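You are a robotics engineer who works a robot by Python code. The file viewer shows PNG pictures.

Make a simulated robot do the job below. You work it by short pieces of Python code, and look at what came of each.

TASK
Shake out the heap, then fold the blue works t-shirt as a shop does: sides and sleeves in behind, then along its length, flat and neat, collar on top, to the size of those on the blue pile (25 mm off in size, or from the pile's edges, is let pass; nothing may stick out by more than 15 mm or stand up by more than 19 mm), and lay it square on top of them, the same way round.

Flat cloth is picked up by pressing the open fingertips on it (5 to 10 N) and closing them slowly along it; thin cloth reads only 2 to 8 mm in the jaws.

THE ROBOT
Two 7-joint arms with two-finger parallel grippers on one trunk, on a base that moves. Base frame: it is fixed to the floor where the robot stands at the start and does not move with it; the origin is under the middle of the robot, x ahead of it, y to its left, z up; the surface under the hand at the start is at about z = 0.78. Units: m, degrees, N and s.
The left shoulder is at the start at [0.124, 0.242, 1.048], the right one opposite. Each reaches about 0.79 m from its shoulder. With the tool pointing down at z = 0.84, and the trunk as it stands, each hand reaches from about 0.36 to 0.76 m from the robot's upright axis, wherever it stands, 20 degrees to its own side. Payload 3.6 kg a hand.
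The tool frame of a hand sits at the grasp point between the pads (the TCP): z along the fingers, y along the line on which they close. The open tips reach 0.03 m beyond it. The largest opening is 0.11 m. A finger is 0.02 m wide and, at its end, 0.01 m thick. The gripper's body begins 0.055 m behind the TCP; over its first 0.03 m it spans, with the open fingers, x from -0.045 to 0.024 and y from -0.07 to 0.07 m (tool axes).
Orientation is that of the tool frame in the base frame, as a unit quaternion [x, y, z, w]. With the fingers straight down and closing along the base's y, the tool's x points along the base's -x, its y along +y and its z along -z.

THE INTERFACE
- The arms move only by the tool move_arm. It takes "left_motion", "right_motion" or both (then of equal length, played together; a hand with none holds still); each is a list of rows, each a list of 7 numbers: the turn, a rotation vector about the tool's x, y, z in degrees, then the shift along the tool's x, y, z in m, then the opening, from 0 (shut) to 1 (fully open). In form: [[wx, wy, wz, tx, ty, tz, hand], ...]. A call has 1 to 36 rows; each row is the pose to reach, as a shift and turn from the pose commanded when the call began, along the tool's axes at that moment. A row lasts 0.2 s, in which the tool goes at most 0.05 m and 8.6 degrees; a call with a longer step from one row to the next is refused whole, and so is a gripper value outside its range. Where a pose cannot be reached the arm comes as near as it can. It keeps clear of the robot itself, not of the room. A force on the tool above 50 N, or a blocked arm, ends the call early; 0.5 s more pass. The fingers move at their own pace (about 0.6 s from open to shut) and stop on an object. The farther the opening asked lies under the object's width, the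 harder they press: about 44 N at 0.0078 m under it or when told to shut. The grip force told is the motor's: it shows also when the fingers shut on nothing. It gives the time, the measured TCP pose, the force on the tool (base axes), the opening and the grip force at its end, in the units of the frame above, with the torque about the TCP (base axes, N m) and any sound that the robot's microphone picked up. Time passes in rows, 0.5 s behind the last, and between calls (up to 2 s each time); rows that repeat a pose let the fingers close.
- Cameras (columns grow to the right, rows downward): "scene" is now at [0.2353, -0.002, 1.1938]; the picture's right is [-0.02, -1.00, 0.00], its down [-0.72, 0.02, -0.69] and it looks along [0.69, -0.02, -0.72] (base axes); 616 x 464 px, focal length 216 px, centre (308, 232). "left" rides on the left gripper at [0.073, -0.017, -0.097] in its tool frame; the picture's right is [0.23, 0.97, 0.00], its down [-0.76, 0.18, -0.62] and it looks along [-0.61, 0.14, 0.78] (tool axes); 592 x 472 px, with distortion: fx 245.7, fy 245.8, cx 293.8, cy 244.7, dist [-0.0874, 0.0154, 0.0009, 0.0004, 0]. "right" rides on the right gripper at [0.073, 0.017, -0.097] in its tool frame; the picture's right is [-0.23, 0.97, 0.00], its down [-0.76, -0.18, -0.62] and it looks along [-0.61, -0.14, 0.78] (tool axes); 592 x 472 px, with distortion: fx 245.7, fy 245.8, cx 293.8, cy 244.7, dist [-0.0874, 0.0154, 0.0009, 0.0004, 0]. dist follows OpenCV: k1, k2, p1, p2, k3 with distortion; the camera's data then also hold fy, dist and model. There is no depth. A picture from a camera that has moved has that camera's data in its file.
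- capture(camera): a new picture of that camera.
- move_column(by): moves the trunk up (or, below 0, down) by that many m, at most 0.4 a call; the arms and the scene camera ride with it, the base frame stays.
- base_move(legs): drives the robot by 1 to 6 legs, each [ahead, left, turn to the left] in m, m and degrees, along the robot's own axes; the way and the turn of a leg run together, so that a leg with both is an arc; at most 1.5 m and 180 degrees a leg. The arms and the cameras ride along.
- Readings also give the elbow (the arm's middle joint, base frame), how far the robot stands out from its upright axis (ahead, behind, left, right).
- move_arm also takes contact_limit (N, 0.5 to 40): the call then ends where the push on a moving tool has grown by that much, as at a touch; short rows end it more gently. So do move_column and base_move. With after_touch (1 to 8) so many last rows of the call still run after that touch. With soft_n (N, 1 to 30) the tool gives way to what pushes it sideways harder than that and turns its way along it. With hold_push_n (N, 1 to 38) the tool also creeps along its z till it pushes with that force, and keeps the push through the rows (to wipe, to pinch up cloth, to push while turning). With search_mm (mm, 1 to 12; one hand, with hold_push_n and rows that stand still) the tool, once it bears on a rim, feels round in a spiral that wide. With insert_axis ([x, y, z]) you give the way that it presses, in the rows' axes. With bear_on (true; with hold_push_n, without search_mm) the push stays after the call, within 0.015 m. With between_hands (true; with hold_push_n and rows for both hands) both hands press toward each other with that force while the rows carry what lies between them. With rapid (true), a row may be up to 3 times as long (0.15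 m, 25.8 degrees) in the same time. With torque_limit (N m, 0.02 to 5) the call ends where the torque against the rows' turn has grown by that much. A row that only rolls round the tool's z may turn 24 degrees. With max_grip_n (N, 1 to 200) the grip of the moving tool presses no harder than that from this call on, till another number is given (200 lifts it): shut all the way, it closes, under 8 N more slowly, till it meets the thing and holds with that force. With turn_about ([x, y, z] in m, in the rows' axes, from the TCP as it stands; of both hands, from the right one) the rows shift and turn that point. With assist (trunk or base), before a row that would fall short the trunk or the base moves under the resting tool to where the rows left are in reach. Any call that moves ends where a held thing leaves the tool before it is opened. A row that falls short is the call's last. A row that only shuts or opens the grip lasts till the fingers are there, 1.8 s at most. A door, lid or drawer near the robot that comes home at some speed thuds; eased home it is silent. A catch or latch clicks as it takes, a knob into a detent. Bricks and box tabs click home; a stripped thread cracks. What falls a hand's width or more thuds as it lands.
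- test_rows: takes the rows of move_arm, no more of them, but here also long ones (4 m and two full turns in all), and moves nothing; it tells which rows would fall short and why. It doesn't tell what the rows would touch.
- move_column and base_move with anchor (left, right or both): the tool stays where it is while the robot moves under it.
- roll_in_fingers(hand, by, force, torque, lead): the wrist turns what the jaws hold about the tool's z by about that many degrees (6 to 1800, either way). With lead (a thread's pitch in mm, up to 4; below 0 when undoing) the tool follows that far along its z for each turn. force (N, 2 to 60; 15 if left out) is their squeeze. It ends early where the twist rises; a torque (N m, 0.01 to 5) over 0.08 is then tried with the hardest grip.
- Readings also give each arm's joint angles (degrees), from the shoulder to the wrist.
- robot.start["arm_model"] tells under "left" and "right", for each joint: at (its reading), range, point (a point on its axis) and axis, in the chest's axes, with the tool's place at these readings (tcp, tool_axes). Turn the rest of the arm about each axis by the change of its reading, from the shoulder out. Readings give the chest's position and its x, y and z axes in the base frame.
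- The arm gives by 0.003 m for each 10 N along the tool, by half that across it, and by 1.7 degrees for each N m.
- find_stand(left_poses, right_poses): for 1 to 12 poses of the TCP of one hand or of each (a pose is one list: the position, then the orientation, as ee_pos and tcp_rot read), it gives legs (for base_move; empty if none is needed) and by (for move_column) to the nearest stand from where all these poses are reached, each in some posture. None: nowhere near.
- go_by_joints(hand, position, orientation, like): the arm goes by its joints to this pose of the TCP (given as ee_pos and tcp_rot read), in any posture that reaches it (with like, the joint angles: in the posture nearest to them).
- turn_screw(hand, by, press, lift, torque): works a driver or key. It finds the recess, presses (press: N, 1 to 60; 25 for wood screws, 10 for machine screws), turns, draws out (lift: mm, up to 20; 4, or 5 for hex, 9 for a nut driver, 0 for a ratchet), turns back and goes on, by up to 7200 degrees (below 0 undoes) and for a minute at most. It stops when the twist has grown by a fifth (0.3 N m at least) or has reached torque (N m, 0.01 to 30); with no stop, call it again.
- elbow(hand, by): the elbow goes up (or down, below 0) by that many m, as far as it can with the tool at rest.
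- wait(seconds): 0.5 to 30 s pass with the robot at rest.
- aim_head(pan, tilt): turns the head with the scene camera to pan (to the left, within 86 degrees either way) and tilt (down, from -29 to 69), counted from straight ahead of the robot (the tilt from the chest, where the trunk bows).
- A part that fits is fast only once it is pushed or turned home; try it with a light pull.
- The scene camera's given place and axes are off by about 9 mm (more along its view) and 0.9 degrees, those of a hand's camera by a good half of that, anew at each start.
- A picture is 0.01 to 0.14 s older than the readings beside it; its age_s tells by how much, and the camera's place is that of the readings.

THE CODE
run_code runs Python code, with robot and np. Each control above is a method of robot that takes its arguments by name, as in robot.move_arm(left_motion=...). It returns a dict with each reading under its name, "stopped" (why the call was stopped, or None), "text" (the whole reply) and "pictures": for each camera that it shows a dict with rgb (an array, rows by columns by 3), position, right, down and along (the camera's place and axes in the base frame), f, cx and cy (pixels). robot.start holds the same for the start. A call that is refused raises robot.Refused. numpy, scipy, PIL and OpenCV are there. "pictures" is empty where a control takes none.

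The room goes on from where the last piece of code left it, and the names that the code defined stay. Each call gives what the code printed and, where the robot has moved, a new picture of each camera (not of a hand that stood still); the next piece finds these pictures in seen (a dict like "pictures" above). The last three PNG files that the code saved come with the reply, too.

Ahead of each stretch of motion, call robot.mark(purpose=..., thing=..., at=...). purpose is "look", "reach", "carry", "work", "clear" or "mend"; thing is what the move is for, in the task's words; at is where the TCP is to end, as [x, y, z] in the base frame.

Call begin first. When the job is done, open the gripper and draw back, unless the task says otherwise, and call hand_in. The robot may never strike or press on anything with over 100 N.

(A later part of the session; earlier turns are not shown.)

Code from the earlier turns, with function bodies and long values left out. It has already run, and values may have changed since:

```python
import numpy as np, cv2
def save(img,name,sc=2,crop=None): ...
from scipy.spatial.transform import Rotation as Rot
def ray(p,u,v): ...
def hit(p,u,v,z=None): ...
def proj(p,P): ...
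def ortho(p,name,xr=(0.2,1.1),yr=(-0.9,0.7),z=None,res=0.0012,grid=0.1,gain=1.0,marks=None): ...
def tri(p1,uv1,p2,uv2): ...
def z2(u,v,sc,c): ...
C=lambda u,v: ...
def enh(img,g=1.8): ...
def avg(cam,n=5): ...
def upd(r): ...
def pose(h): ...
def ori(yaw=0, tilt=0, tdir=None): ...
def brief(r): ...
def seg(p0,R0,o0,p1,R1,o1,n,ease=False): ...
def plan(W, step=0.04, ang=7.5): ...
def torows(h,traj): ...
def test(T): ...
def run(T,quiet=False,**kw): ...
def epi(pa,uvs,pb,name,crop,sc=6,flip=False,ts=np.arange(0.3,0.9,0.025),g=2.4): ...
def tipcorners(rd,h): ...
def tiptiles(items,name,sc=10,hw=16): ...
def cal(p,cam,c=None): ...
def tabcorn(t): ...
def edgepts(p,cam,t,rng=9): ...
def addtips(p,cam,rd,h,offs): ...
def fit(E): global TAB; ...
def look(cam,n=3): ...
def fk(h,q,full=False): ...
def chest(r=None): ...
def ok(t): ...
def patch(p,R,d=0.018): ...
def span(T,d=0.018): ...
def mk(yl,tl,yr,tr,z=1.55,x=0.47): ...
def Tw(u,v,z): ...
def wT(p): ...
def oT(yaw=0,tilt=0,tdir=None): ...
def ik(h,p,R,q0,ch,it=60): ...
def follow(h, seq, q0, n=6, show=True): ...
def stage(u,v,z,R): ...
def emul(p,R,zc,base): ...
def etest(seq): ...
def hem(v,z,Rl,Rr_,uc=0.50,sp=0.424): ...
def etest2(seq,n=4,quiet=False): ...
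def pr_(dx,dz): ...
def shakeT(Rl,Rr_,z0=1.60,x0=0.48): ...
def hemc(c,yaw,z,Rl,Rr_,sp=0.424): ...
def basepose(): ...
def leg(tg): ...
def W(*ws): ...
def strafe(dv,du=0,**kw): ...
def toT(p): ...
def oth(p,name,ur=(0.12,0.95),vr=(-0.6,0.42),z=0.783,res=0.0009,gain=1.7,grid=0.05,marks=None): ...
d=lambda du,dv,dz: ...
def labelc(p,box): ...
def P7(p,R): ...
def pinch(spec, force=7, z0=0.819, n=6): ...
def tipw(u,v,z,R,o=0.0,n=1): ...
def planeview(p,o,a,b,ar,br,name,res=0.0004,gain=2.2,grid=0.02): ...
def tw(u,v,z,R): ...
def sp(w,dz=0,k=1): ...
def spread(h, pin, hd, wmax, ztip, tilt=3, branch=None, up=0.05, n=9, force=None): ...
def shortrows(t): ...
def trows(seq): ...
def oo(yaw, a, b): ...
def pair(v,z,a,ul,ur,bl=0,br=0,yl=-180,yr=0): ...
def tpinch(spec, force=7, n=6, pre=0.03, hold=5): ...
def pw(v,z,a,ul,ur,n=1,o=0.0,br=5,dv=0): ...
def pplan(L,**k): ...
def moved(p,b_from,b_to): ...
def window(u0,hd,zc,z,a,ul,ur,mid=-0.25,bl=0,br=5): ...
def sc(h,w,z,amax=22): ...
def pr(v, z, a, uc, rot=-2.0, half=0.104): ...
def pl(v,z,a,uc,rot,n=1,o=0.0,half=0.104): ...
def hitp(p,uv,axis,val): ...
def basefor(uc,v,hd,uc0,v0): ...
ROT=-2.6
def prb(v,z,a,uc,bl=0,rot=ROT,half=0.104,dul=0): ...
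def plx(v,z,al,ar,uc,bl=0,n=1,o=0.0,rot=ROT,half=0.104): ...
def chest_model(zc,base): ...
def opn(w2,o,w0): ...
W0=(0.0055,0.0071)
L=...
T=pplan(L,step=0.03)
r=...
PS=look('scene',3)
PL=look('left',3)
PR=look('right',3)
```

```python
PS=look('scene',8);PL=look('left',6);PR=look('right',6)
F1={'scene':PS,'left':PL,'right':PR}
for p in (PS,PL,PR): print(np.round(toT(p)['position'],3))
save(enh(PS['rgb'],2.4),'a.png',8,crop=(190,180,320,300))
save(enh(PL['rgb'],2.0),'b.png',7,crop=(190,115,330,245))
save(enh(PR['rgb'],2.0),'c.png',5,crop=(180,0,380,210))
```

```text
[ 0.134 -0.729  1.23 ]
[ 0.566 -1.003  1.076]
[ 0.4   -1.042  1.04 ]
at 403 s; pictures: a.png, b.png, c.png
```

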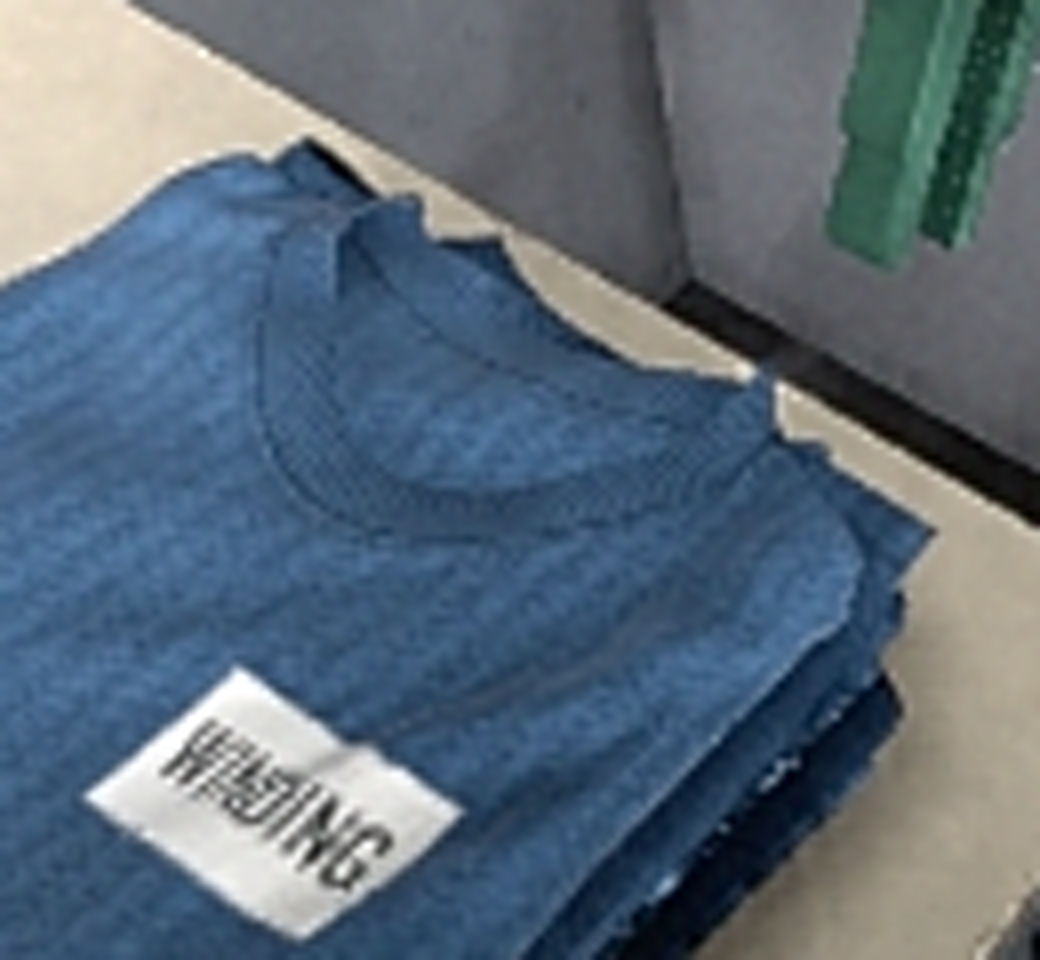

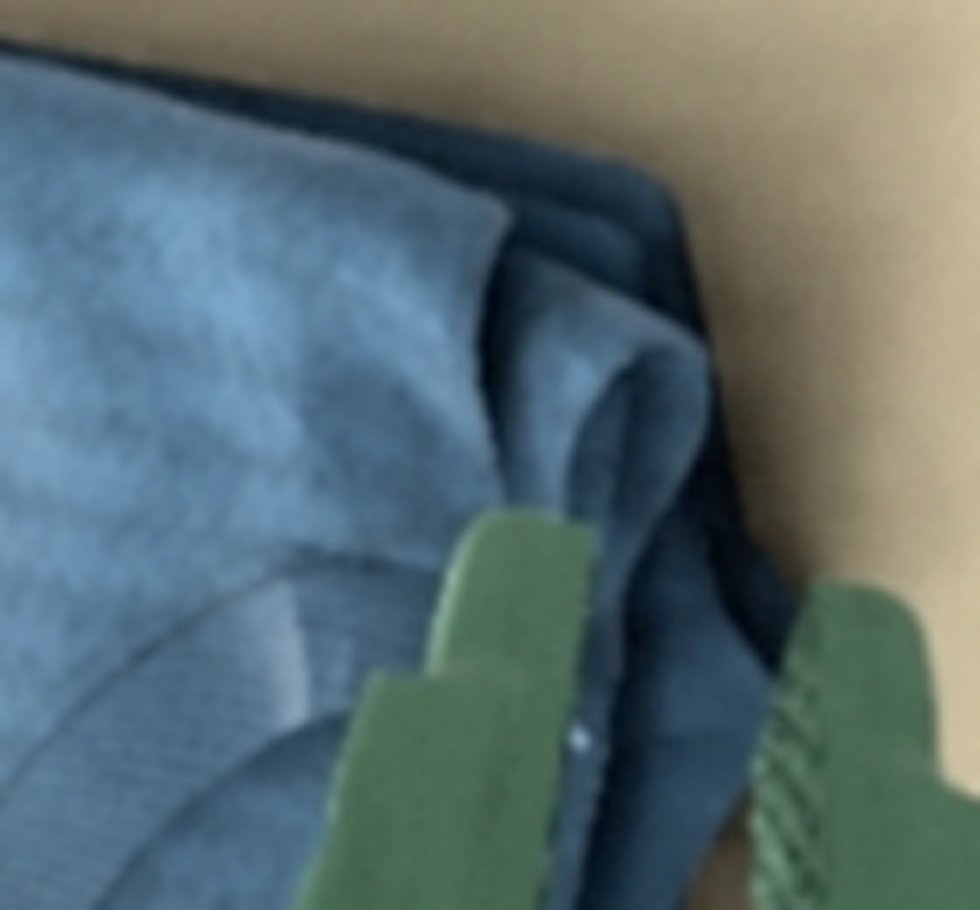

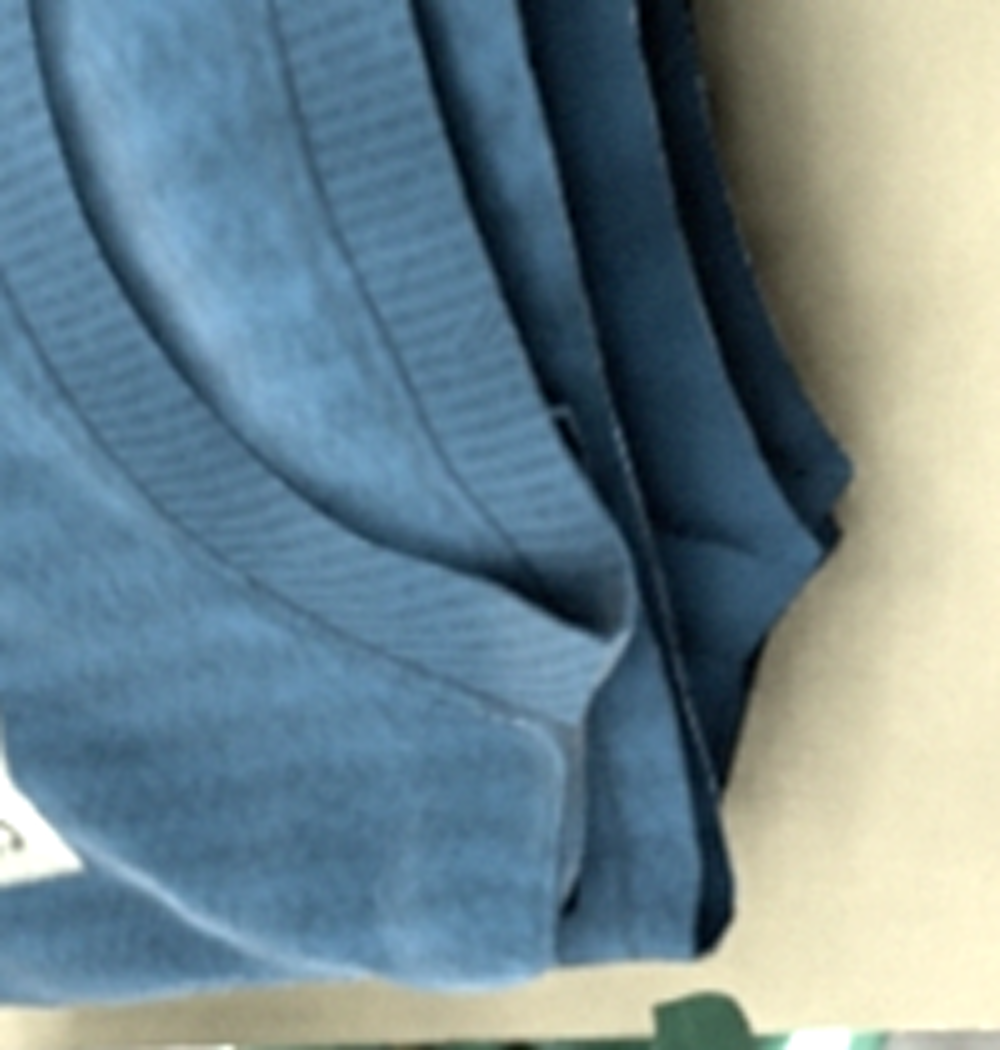

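```python
def S_(x,y): return (190+x/8-0.5+0.0625,180+y/8-0.5+0.0625)
def L_(x,y): return (190+x/7-0.43,115+y/7-0.43)
def R_(x,y): return (180+x/5-0.4,y/5-0.4)
def tt(n,p1,a,p2,b):
    P,e=tri(p1,a,p2,b);print(n,np.round(wT(P),4),'err %.4f'%e);return wT(P)
tt('near collar tip',PS,S_(768,372),PR,R_(612,645))
tt('near collar base',PS,S_(778,432),PR,R_(578,725))
tt('near shoulder corner',PS,S_(856,600),PR,R_(553,965))
tt('near hem corner',PS,S_(936,532),PR,R_(700,955))
tt('label a',PS,S_(238,666),PR,(382/2.4-0.3,243/2.4-0.3))
tt('label b',PS,S_(466,812),PR,(471/2.4-0.3,418/2.4-0.3))
tt('label c',PS,S_(302,941),PR,(402/2.4-0.3,431/2.4-0.3))
tt('label d',PS,S_(84,797),PR,(325/2.4-0.3,265/2.4-0.3))
tt('far shoulder corner',PS,S_(255,155),PL,L_(512,212))
tt('far hem corner',PS,S_(308,138),PL,L_(665,340))
tt('far pile collar tip',PS,S_(500,238),PL,L_(800,720))
tt('near pile collar tip',PS,S_(826,445),PR,R_(824,550))
save(enh(PS['rgb'],2.4),'a.png',4,crop=(70,190,320,420))
save(enh(PL['rgb'],1.6),'b.png',4,crop=(0,80,250,320))
save(enh(PR['rgb'],1.6),'c.png',4,crop=(0,0,250,230))
```

```text
near collar tip [ 0.3608 -0.9559  0.871 ] err 0.0012
near collar base [ 0.3483 -0.944   0.8655] err 0.0019
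near shoulder corner [ 0.301  -0.9185  0.8556] err 0.0009
near hem corner [ 0.2993 -0.9492  0.8529] err 0.0033
label a [ 0.4114 -0.8098  0.8602] err 0.0012
label b [ 0.3346 -0.8142  0.8641] err 0.0023
label c [ 0.3363 -0.7703  0.8715] err 0.0014
label d [ 0.4129 -0.7649  0.859 ] err 0.0016
far shoulder corner [ 0.5638 -0.937   0.8577] err 0.0048
far hem corner [ 0.5544 -0.9556  0.8569] err 0.0026
far pile collar tip [ 0.5017 -0.9797  0.8231] err 0.0007
near pile collar tip [ 0.3584 -0.974   0.8226] err 0.0019
at 403 s; pictures: a.png, b.png, c.png
```

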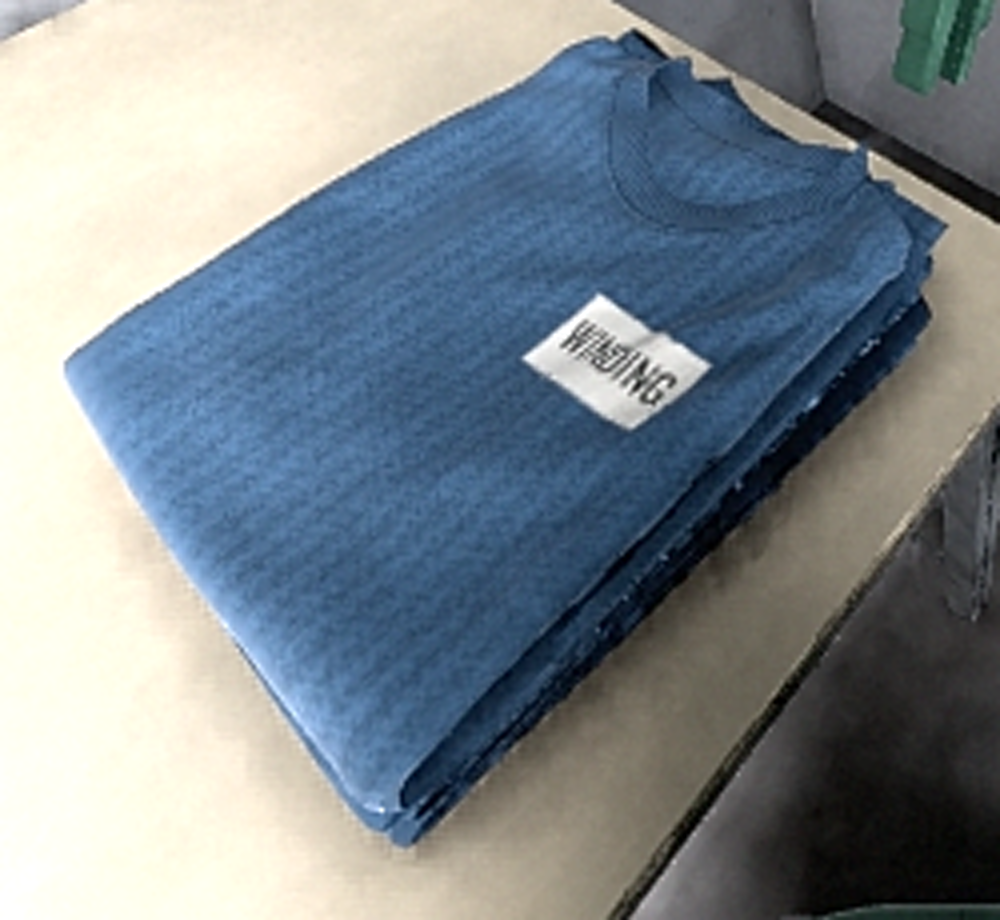

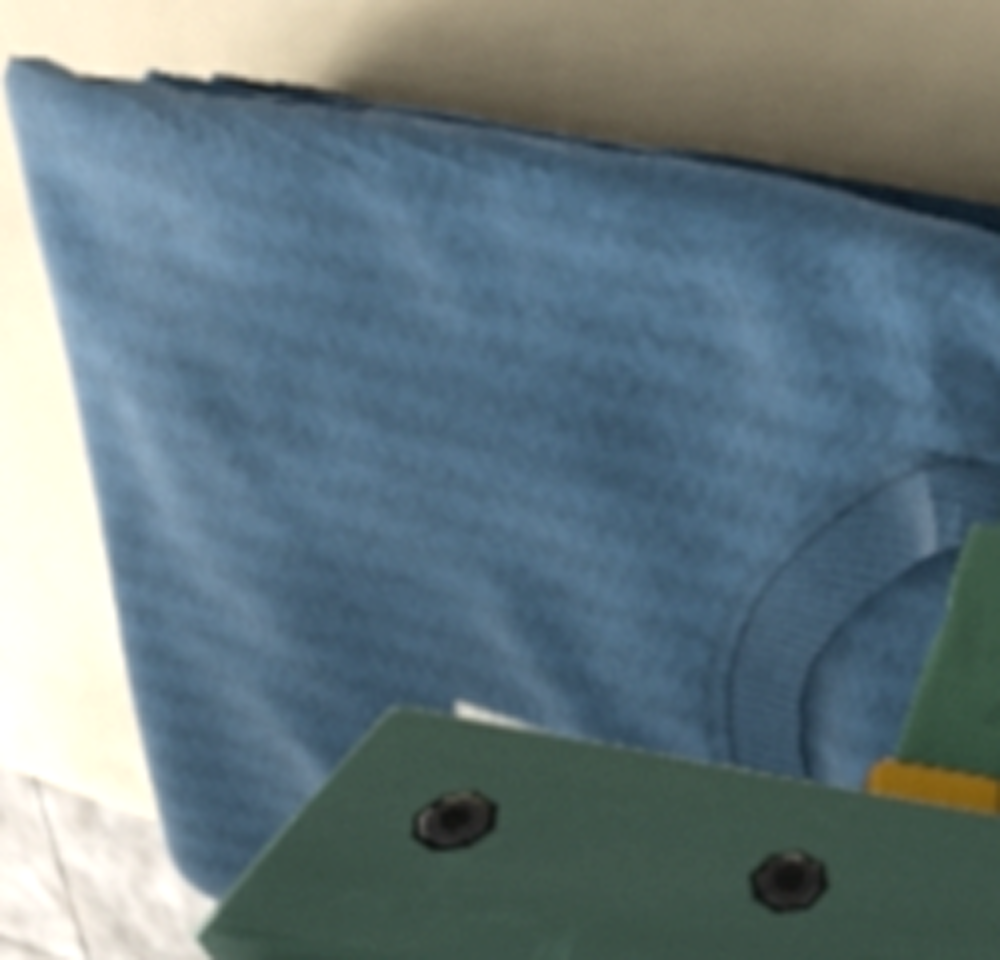

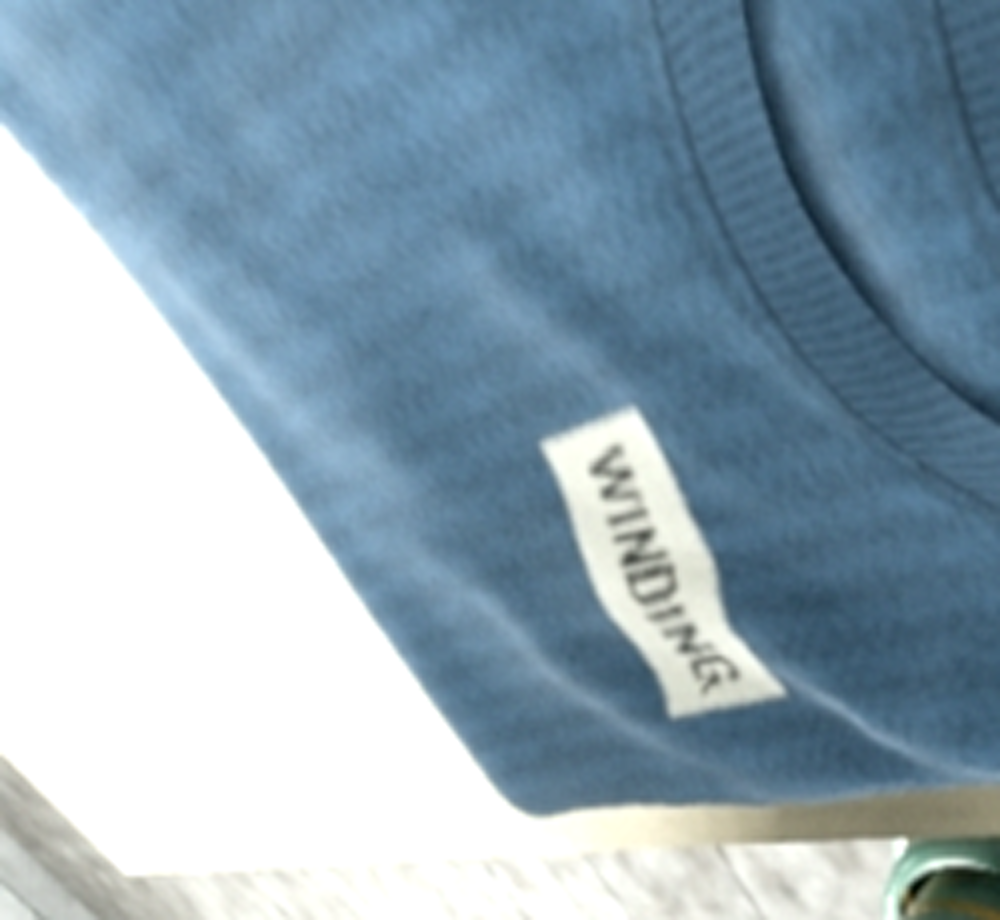

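```python
Rz_=Rot.from_euler('z',ROT,degrees=True)
def one(u,v,z,a,b=0,o=0.0,n=1):
    R=Rz_*oo(-180,a,b);return (Tw(u,v,z)-R.apply([0,0,0.03]),R,o,n)
A={'left':(0.540,-0.917),'right':(0.323,-0.908)}
T=plan({h:[one(A[h][0],A[h][1]-0.004,0.885,6,4 if h=='left' else 0,0.03,4),one(*A[h],0.853,4,2 if h=='left' else 0,0.03,3)] for h in A},step=0.03)
robot.mark(purpose='mend',thing='shoulders of the folded blue t-shirt',at=[float(x) for x in T['left'][-1][0]])
if ok(test(T)):
    r=run(T)
    PS=look('scene',3);PL=look('left',3);PR=look('right',3)
    oth(PS,'a.png',ur=(0.22,0.68),vr=(-1.05,-0.53),z=0.86,res=0.0006,gain=2.2)
    save(enh(PL['rgb'],1.8),'b.png',3,crop=(130,60,430,310));save(enh(PR['rgb'],1.8),'c.png',3,crop=(130,60,430,310))
```

```text
every row is in reach
t 404.9 stopped None
left [ 0.649 -0.845  0.883] z [ 0.03  0.08 -1.  ] F [0.5, -0.4, 0.4] w 0.0028 gf 0.1 q [103.4, 33.0, -91.8, 76.8, 125.1, -112.5, -48.2]
right [ 0.433 -0.862  0.882] z [-0.01  0.07 -1.  ] F [0.3, 0.2, 0.8] w 0.0039 gf 0.1 q [113.3, 3.2, -103.9, 88.4, -102.9, 89.4, 4.5]
left joints allow a turn about the tool's z of: [150.0, -240.0] | right joints allow a turn about the tool's z of: [190.0, -170.0] | trunk travel left (down, up): [-0.206, 0.558] | robot x, y, heading: [0.0691, -0.5645, -46.7] | chest position: [0.1317, -0.6216, 1.0931] | head pan, tilt: [-0.1, 50.0]
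at 405 s; pictures: scene, right, left, a.png, b.png, c.png
```

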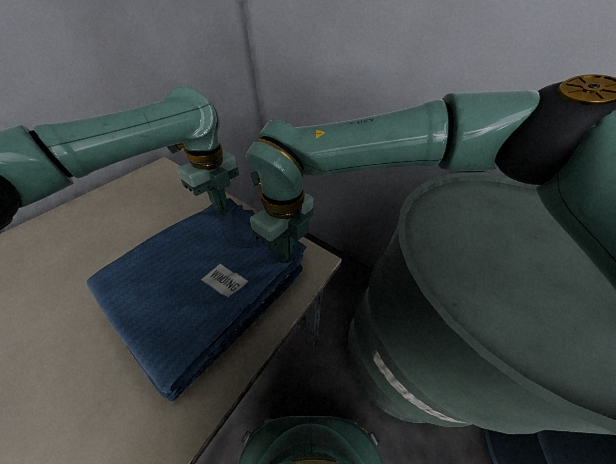

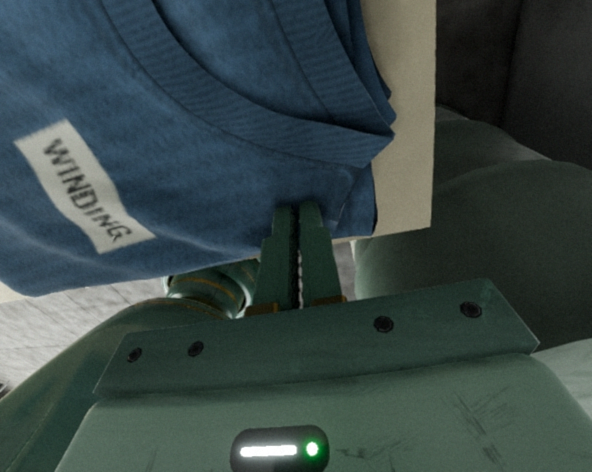

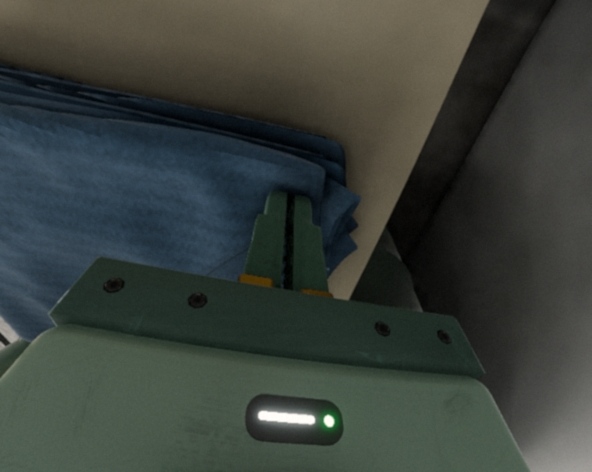

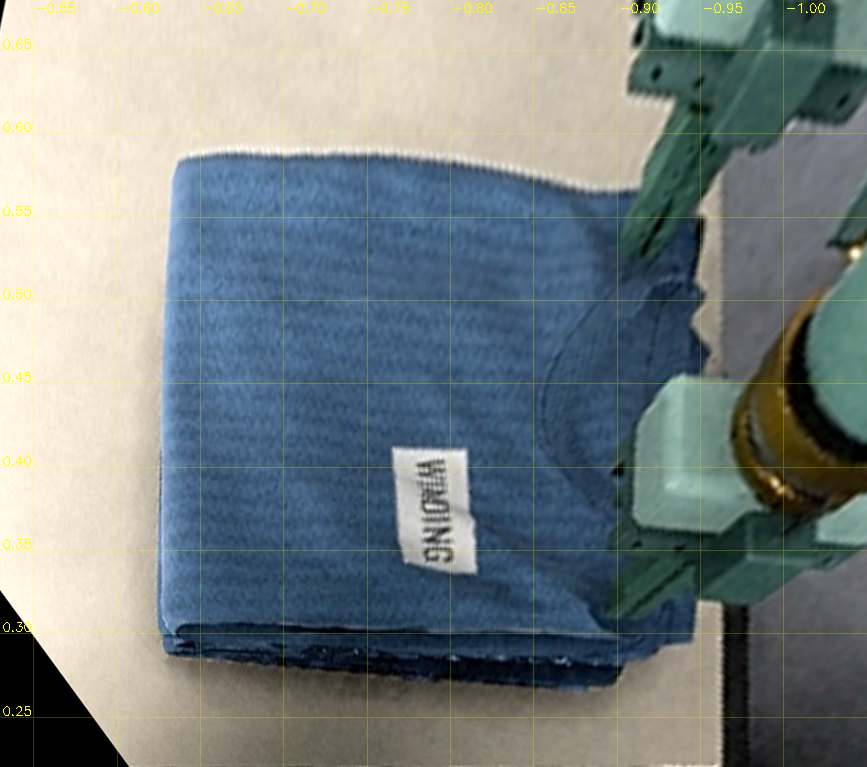

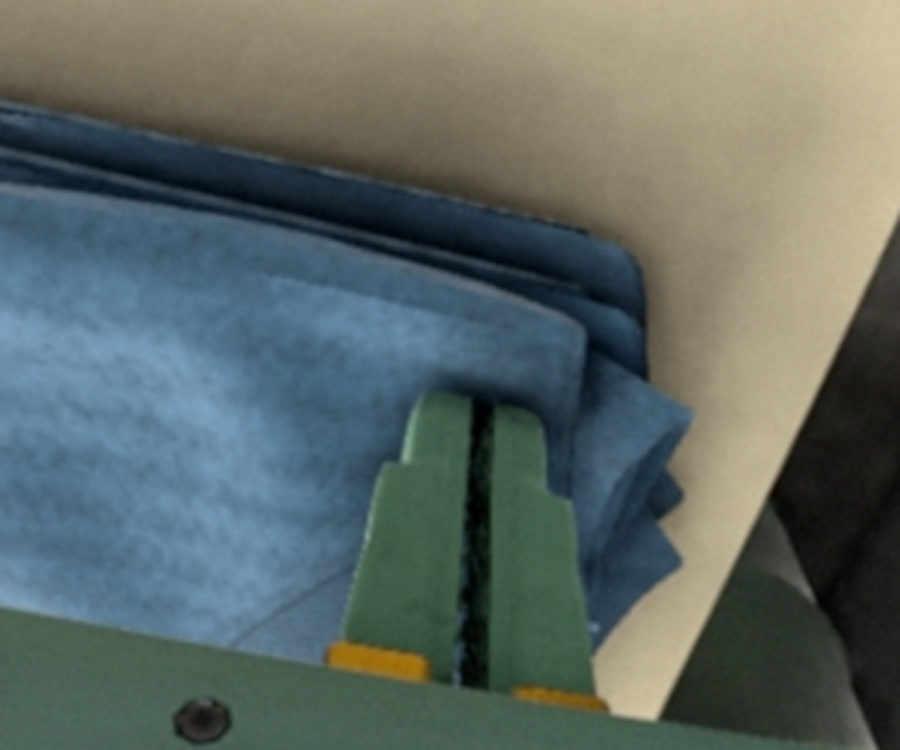

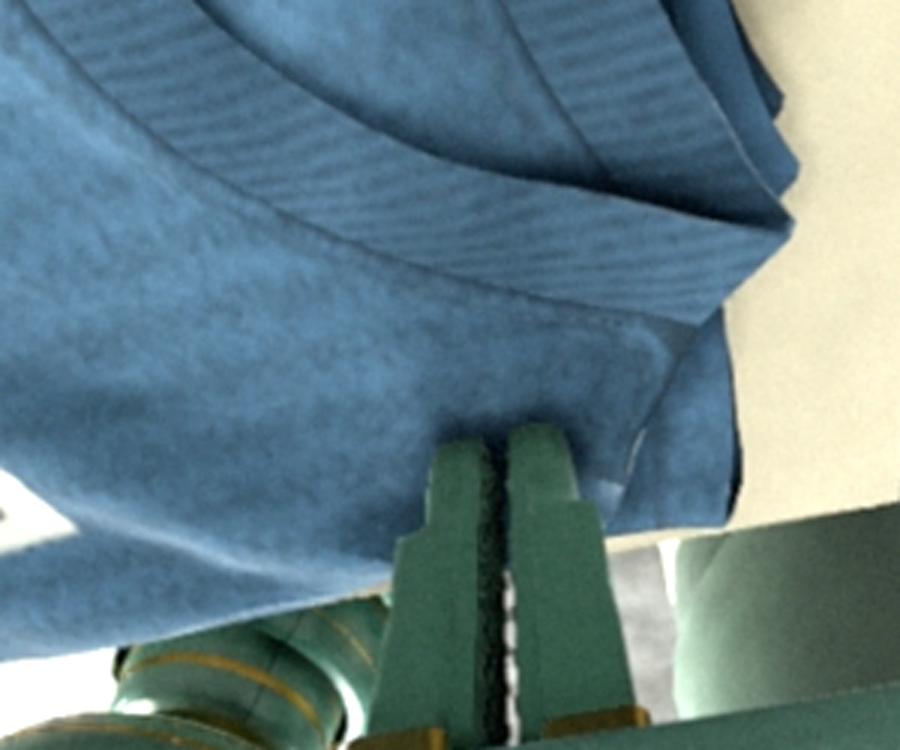

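```python
ax=Tw(np.sin(np.radians(ROT)),-np.cos(np.radians(ROT)),0)
def drag(d,hold=4,n=4,F=3.0,out=0.0):
    W={}
    for h in d:
        p,R=pose(h);s=1 if h=='left' else -1
        W[h]=([(p,R,None,hold)] if hold else [])+[(p+ax*d[h]+Tw(s*out,0,0),R,None,n)]
    T=plan(W)
    return run(T,hold_push_n=F) if F else run(T)
def views():
    global PS,PL,PR
    PS=look('scene',3);PL=look('left',3);PR=look('right',3)
    oth(PS,'a.png',ur=(0.22,0.68),vr=(-1.05,-0.53),z=0.86,res=0.0006,gain=2.2)
    save(enh(PL['rgb'],1.8),'b.png',3,crop=(130,60,430,310));save(enh(PR['rgb'],1.8),'c.png',3,crop=(130,60,430,310))
    for h in ('left','right'):
        p,R=pose(h); print(h,np.round(wT(p+R.apply([0,0,0.03])),4))
r=drag({'left':0.012,'right':0.012},out=0.001)
views()
```

```text
t 407.4 stopped None
left [ 0.651 -0.855  0.879] z [ 0.03  0.08 -1.  ] F [0.5, 2.0, 2.6] w 0.0028 gf 0.0 q [102.7, 30.6, -91.5, 73.2, 124.7, -112.5, -49.5]
right [ 0.433 -0.873  0.88 ] z [-0.01  0.07 -1.  ] F [0.7, 2.3, 2.2] w 0.0034 gf 0.0 q [113.1, 4.2, -104.3, 87.7, -102.8, 89.1, 2.8]
left joints allow a turn about the tool's z of: [150.0, -250.0] | right joints allow a turn about the tool's z of: [190.0, -170.0] | trunk travel left (down, up): [-0.206, 0.558] | robot x, y, heading: [0.0691, -0.5644, -46.7] | chest position: [0.1313, -0.6211, 1.0932] | head pan, tilt: [-0.1, 50.0]
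left [ 0.5402 -0.9276  0.8493]
right [ 0.3209 -0.9178  0.8501]
at 407 s; pictures: scene, right, left, a.png, b.png, c.png
```

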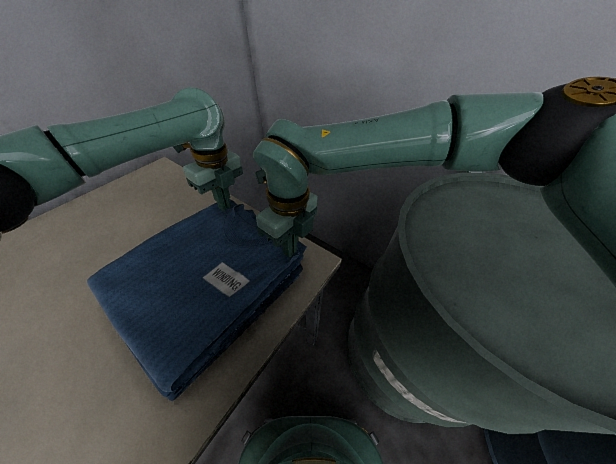

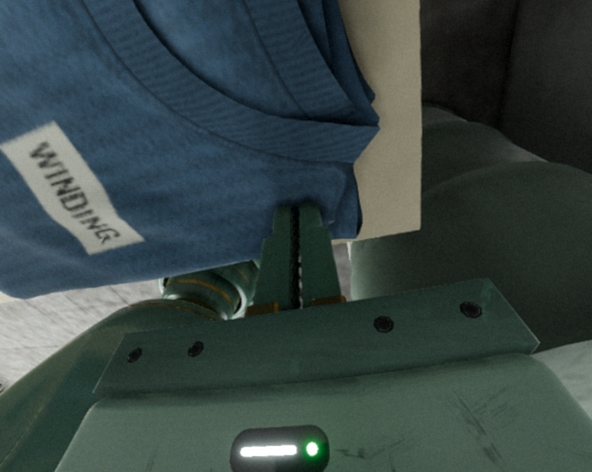

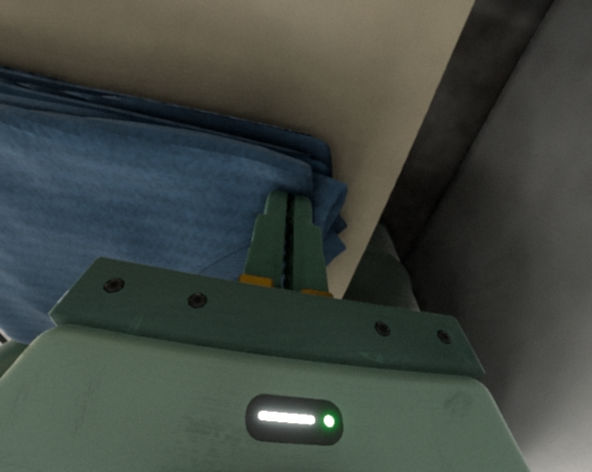

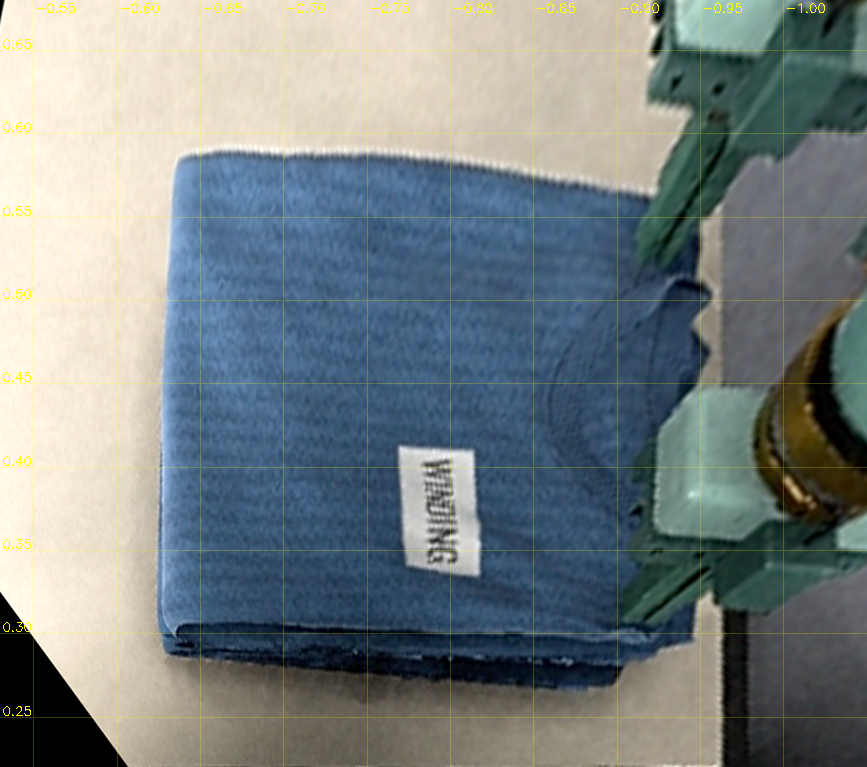

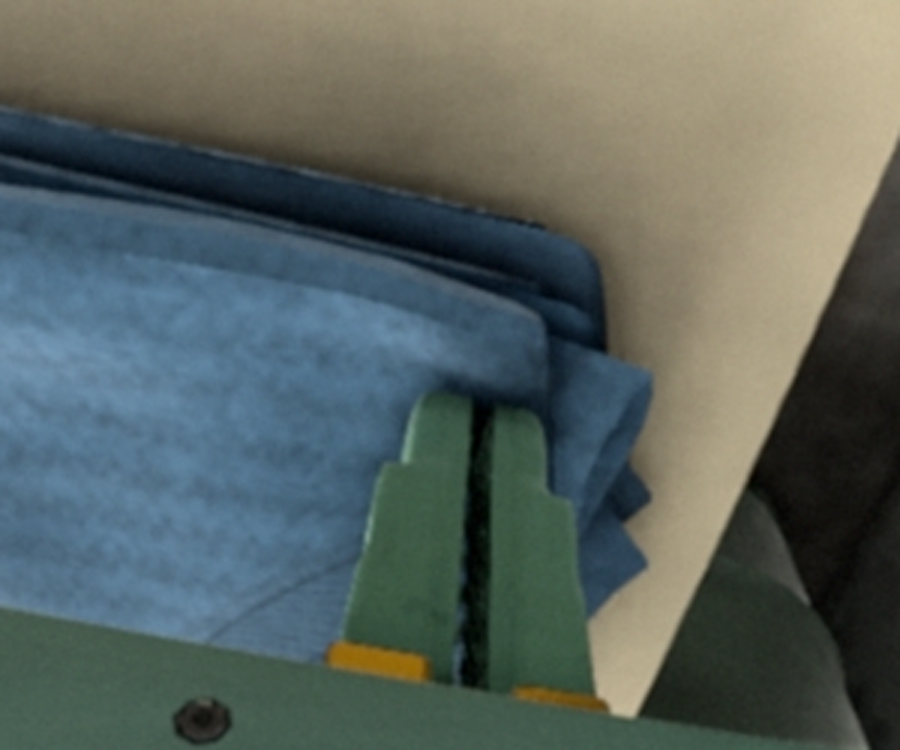

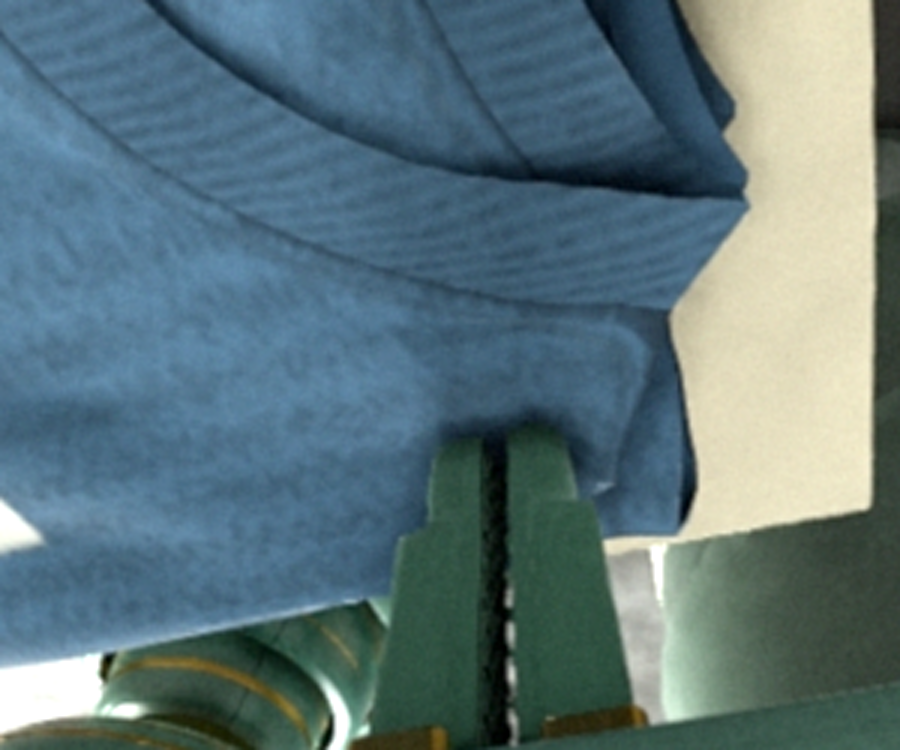

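```python
oth(PL,'a.png',ur=(0.46,0.60),vr=(-1.0,-0.86),z=0.852,res=0.00016,gain=2.2,grid=0.01)
oth(PR,'b.png',ur=(0.28,0.42),vr=(-1.0,-0.86),z=0.852,res=0.00016,gain=2.2,grid=0.01)
print(np.round(toT(PL)['position'],3),np.round(toT(PR)['position'],3))
```

```text
[ 0.609 -0.928  0.982] [ 0.399 -0.946  0.975]
at 407 s; pictures: a.png, b.png
```

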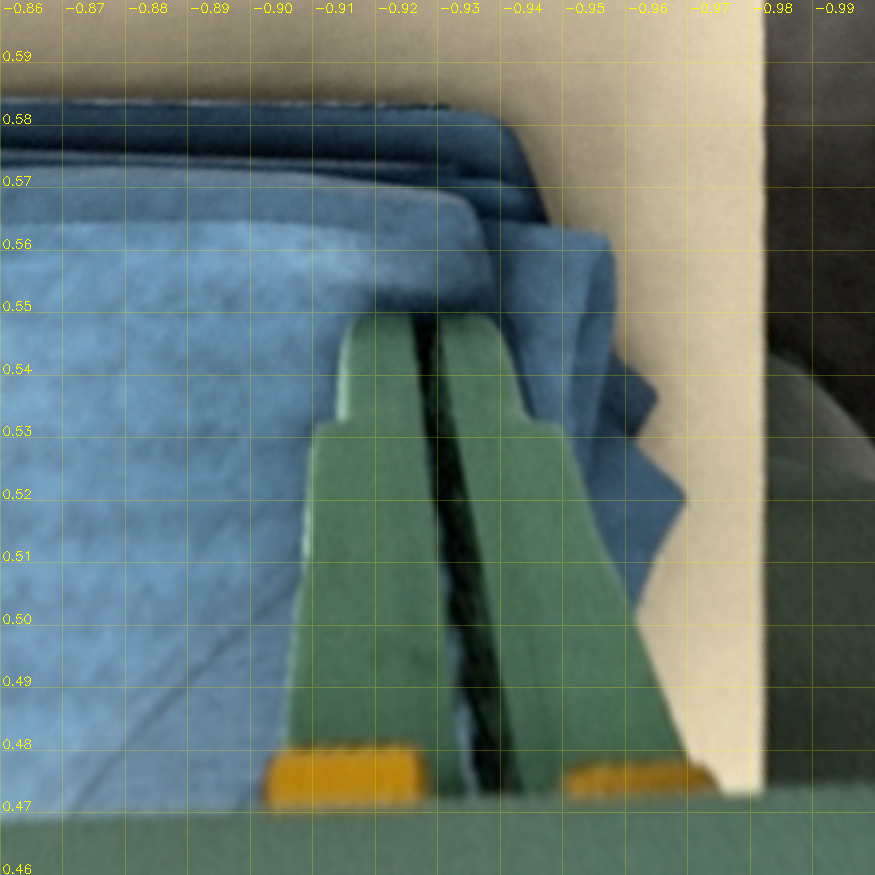

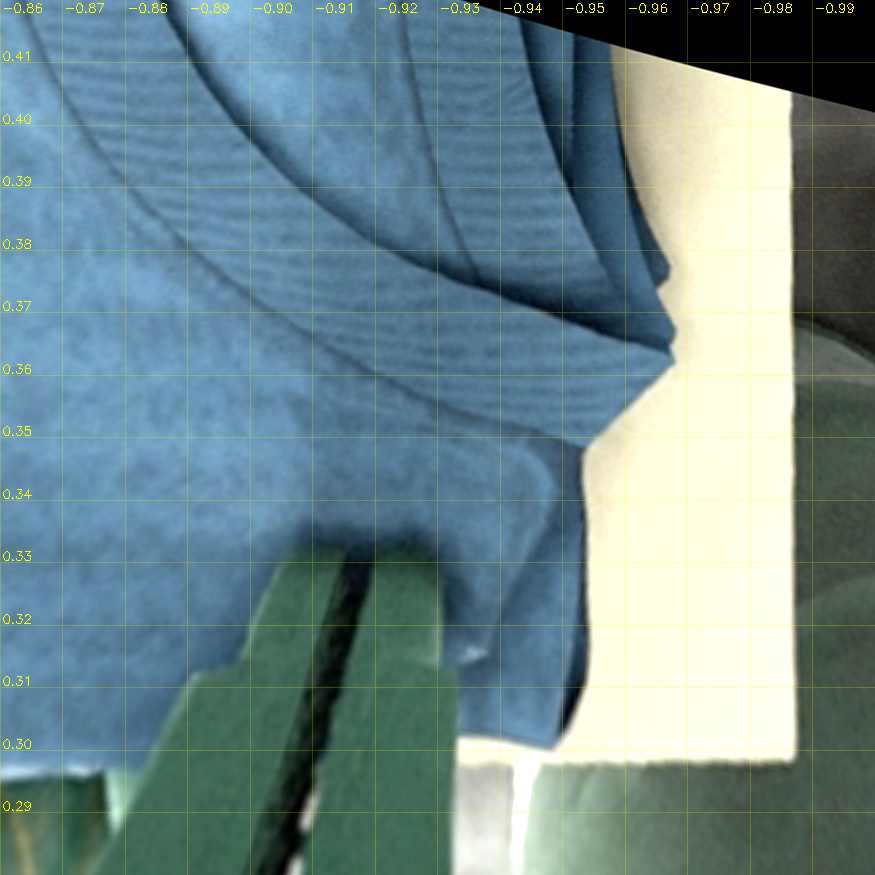

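```python
PIN={'left':(0.547,-0.921),'right':(0.320,-0.921)}
def sc2(h,w,z,a=4,o=None,n=1):
    R=Rz_*oo(-180,a,2 if h=='left' else 0);y=R.apply([0,1,0]);y=y*np.sign(y@Tw(0,-1,0))
    return (Tw(*PIN[h],z)+y*w/2-R.apply([0,0,0.03]),R,w/0.11 if o is None else o,n)
W={}
for h in PIN:
    p,R=pose(h);W[h]=[(p+[0,0,0.018],R,None,2),sc2(h,0.025,0.868,n=3)]
T=plan(W)
robot.mark(purpose='mend',thing='shoulders of the folded blue t-shirt',at=[float(x) for x in sc2('left',0.025,0.85)[0]])
if ok(test(T)):
    r=run(T)
    PS=look('scene',3);PL=look('left',3);PR=look('right',3)
    oth(PL,'a.png',ur=(0.46,0.60),vr=(-1.0,-0.86),z=0.854,res=0.00016,gain=2.2,grid=0.01)
    oth(PR,'b.png',ur=(0.28,0.42),vr=(-1.0,-0.86),z=0.854,res=0.00016,gain=2.2,grid=0.01)
    oth(PS,'c.png',ur=(0.22,0.68),vr=(-1.05,-0.53),z=0.86,res=0.0006,gain=2.2)
```

```text
every row is in reach
t 408.8 stopped None
left [ 0.658 -0.86   0.896] z [ 0.03  0.07 -1.  ] F [0.5, -0.4, -0.2] w 0.0249 gf 0.1 q [104.3, 30.2, -90.7, 71.4, 126.0, -113.9, -50.2]
right [ 0.434 -0.89   0.896] z [-0.    0.07 -1.  ] F [0.5, 0.2, -0.5] w 0.0246 gf 0.1 q [115.0, 5.7, -104.0, 86.9, -101.7, 90.6, -0.2]
left joints allow a turn about the tool's z of: [140.0, -250.0] | right joints allow a turn about the tool's z of: [200.0, -170.0] | trunk travel left (down, up): [-0.206, 0.558] | robot x, y, heading: [0.0691, -0.5645, -46.7] | chest position: [0.1319, -0.6217, 1.0931] | head pan, tilt: [-0.1, 50.0]
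at 409 s; pictures: scene, right, left, a.png, b.png, c.png
```

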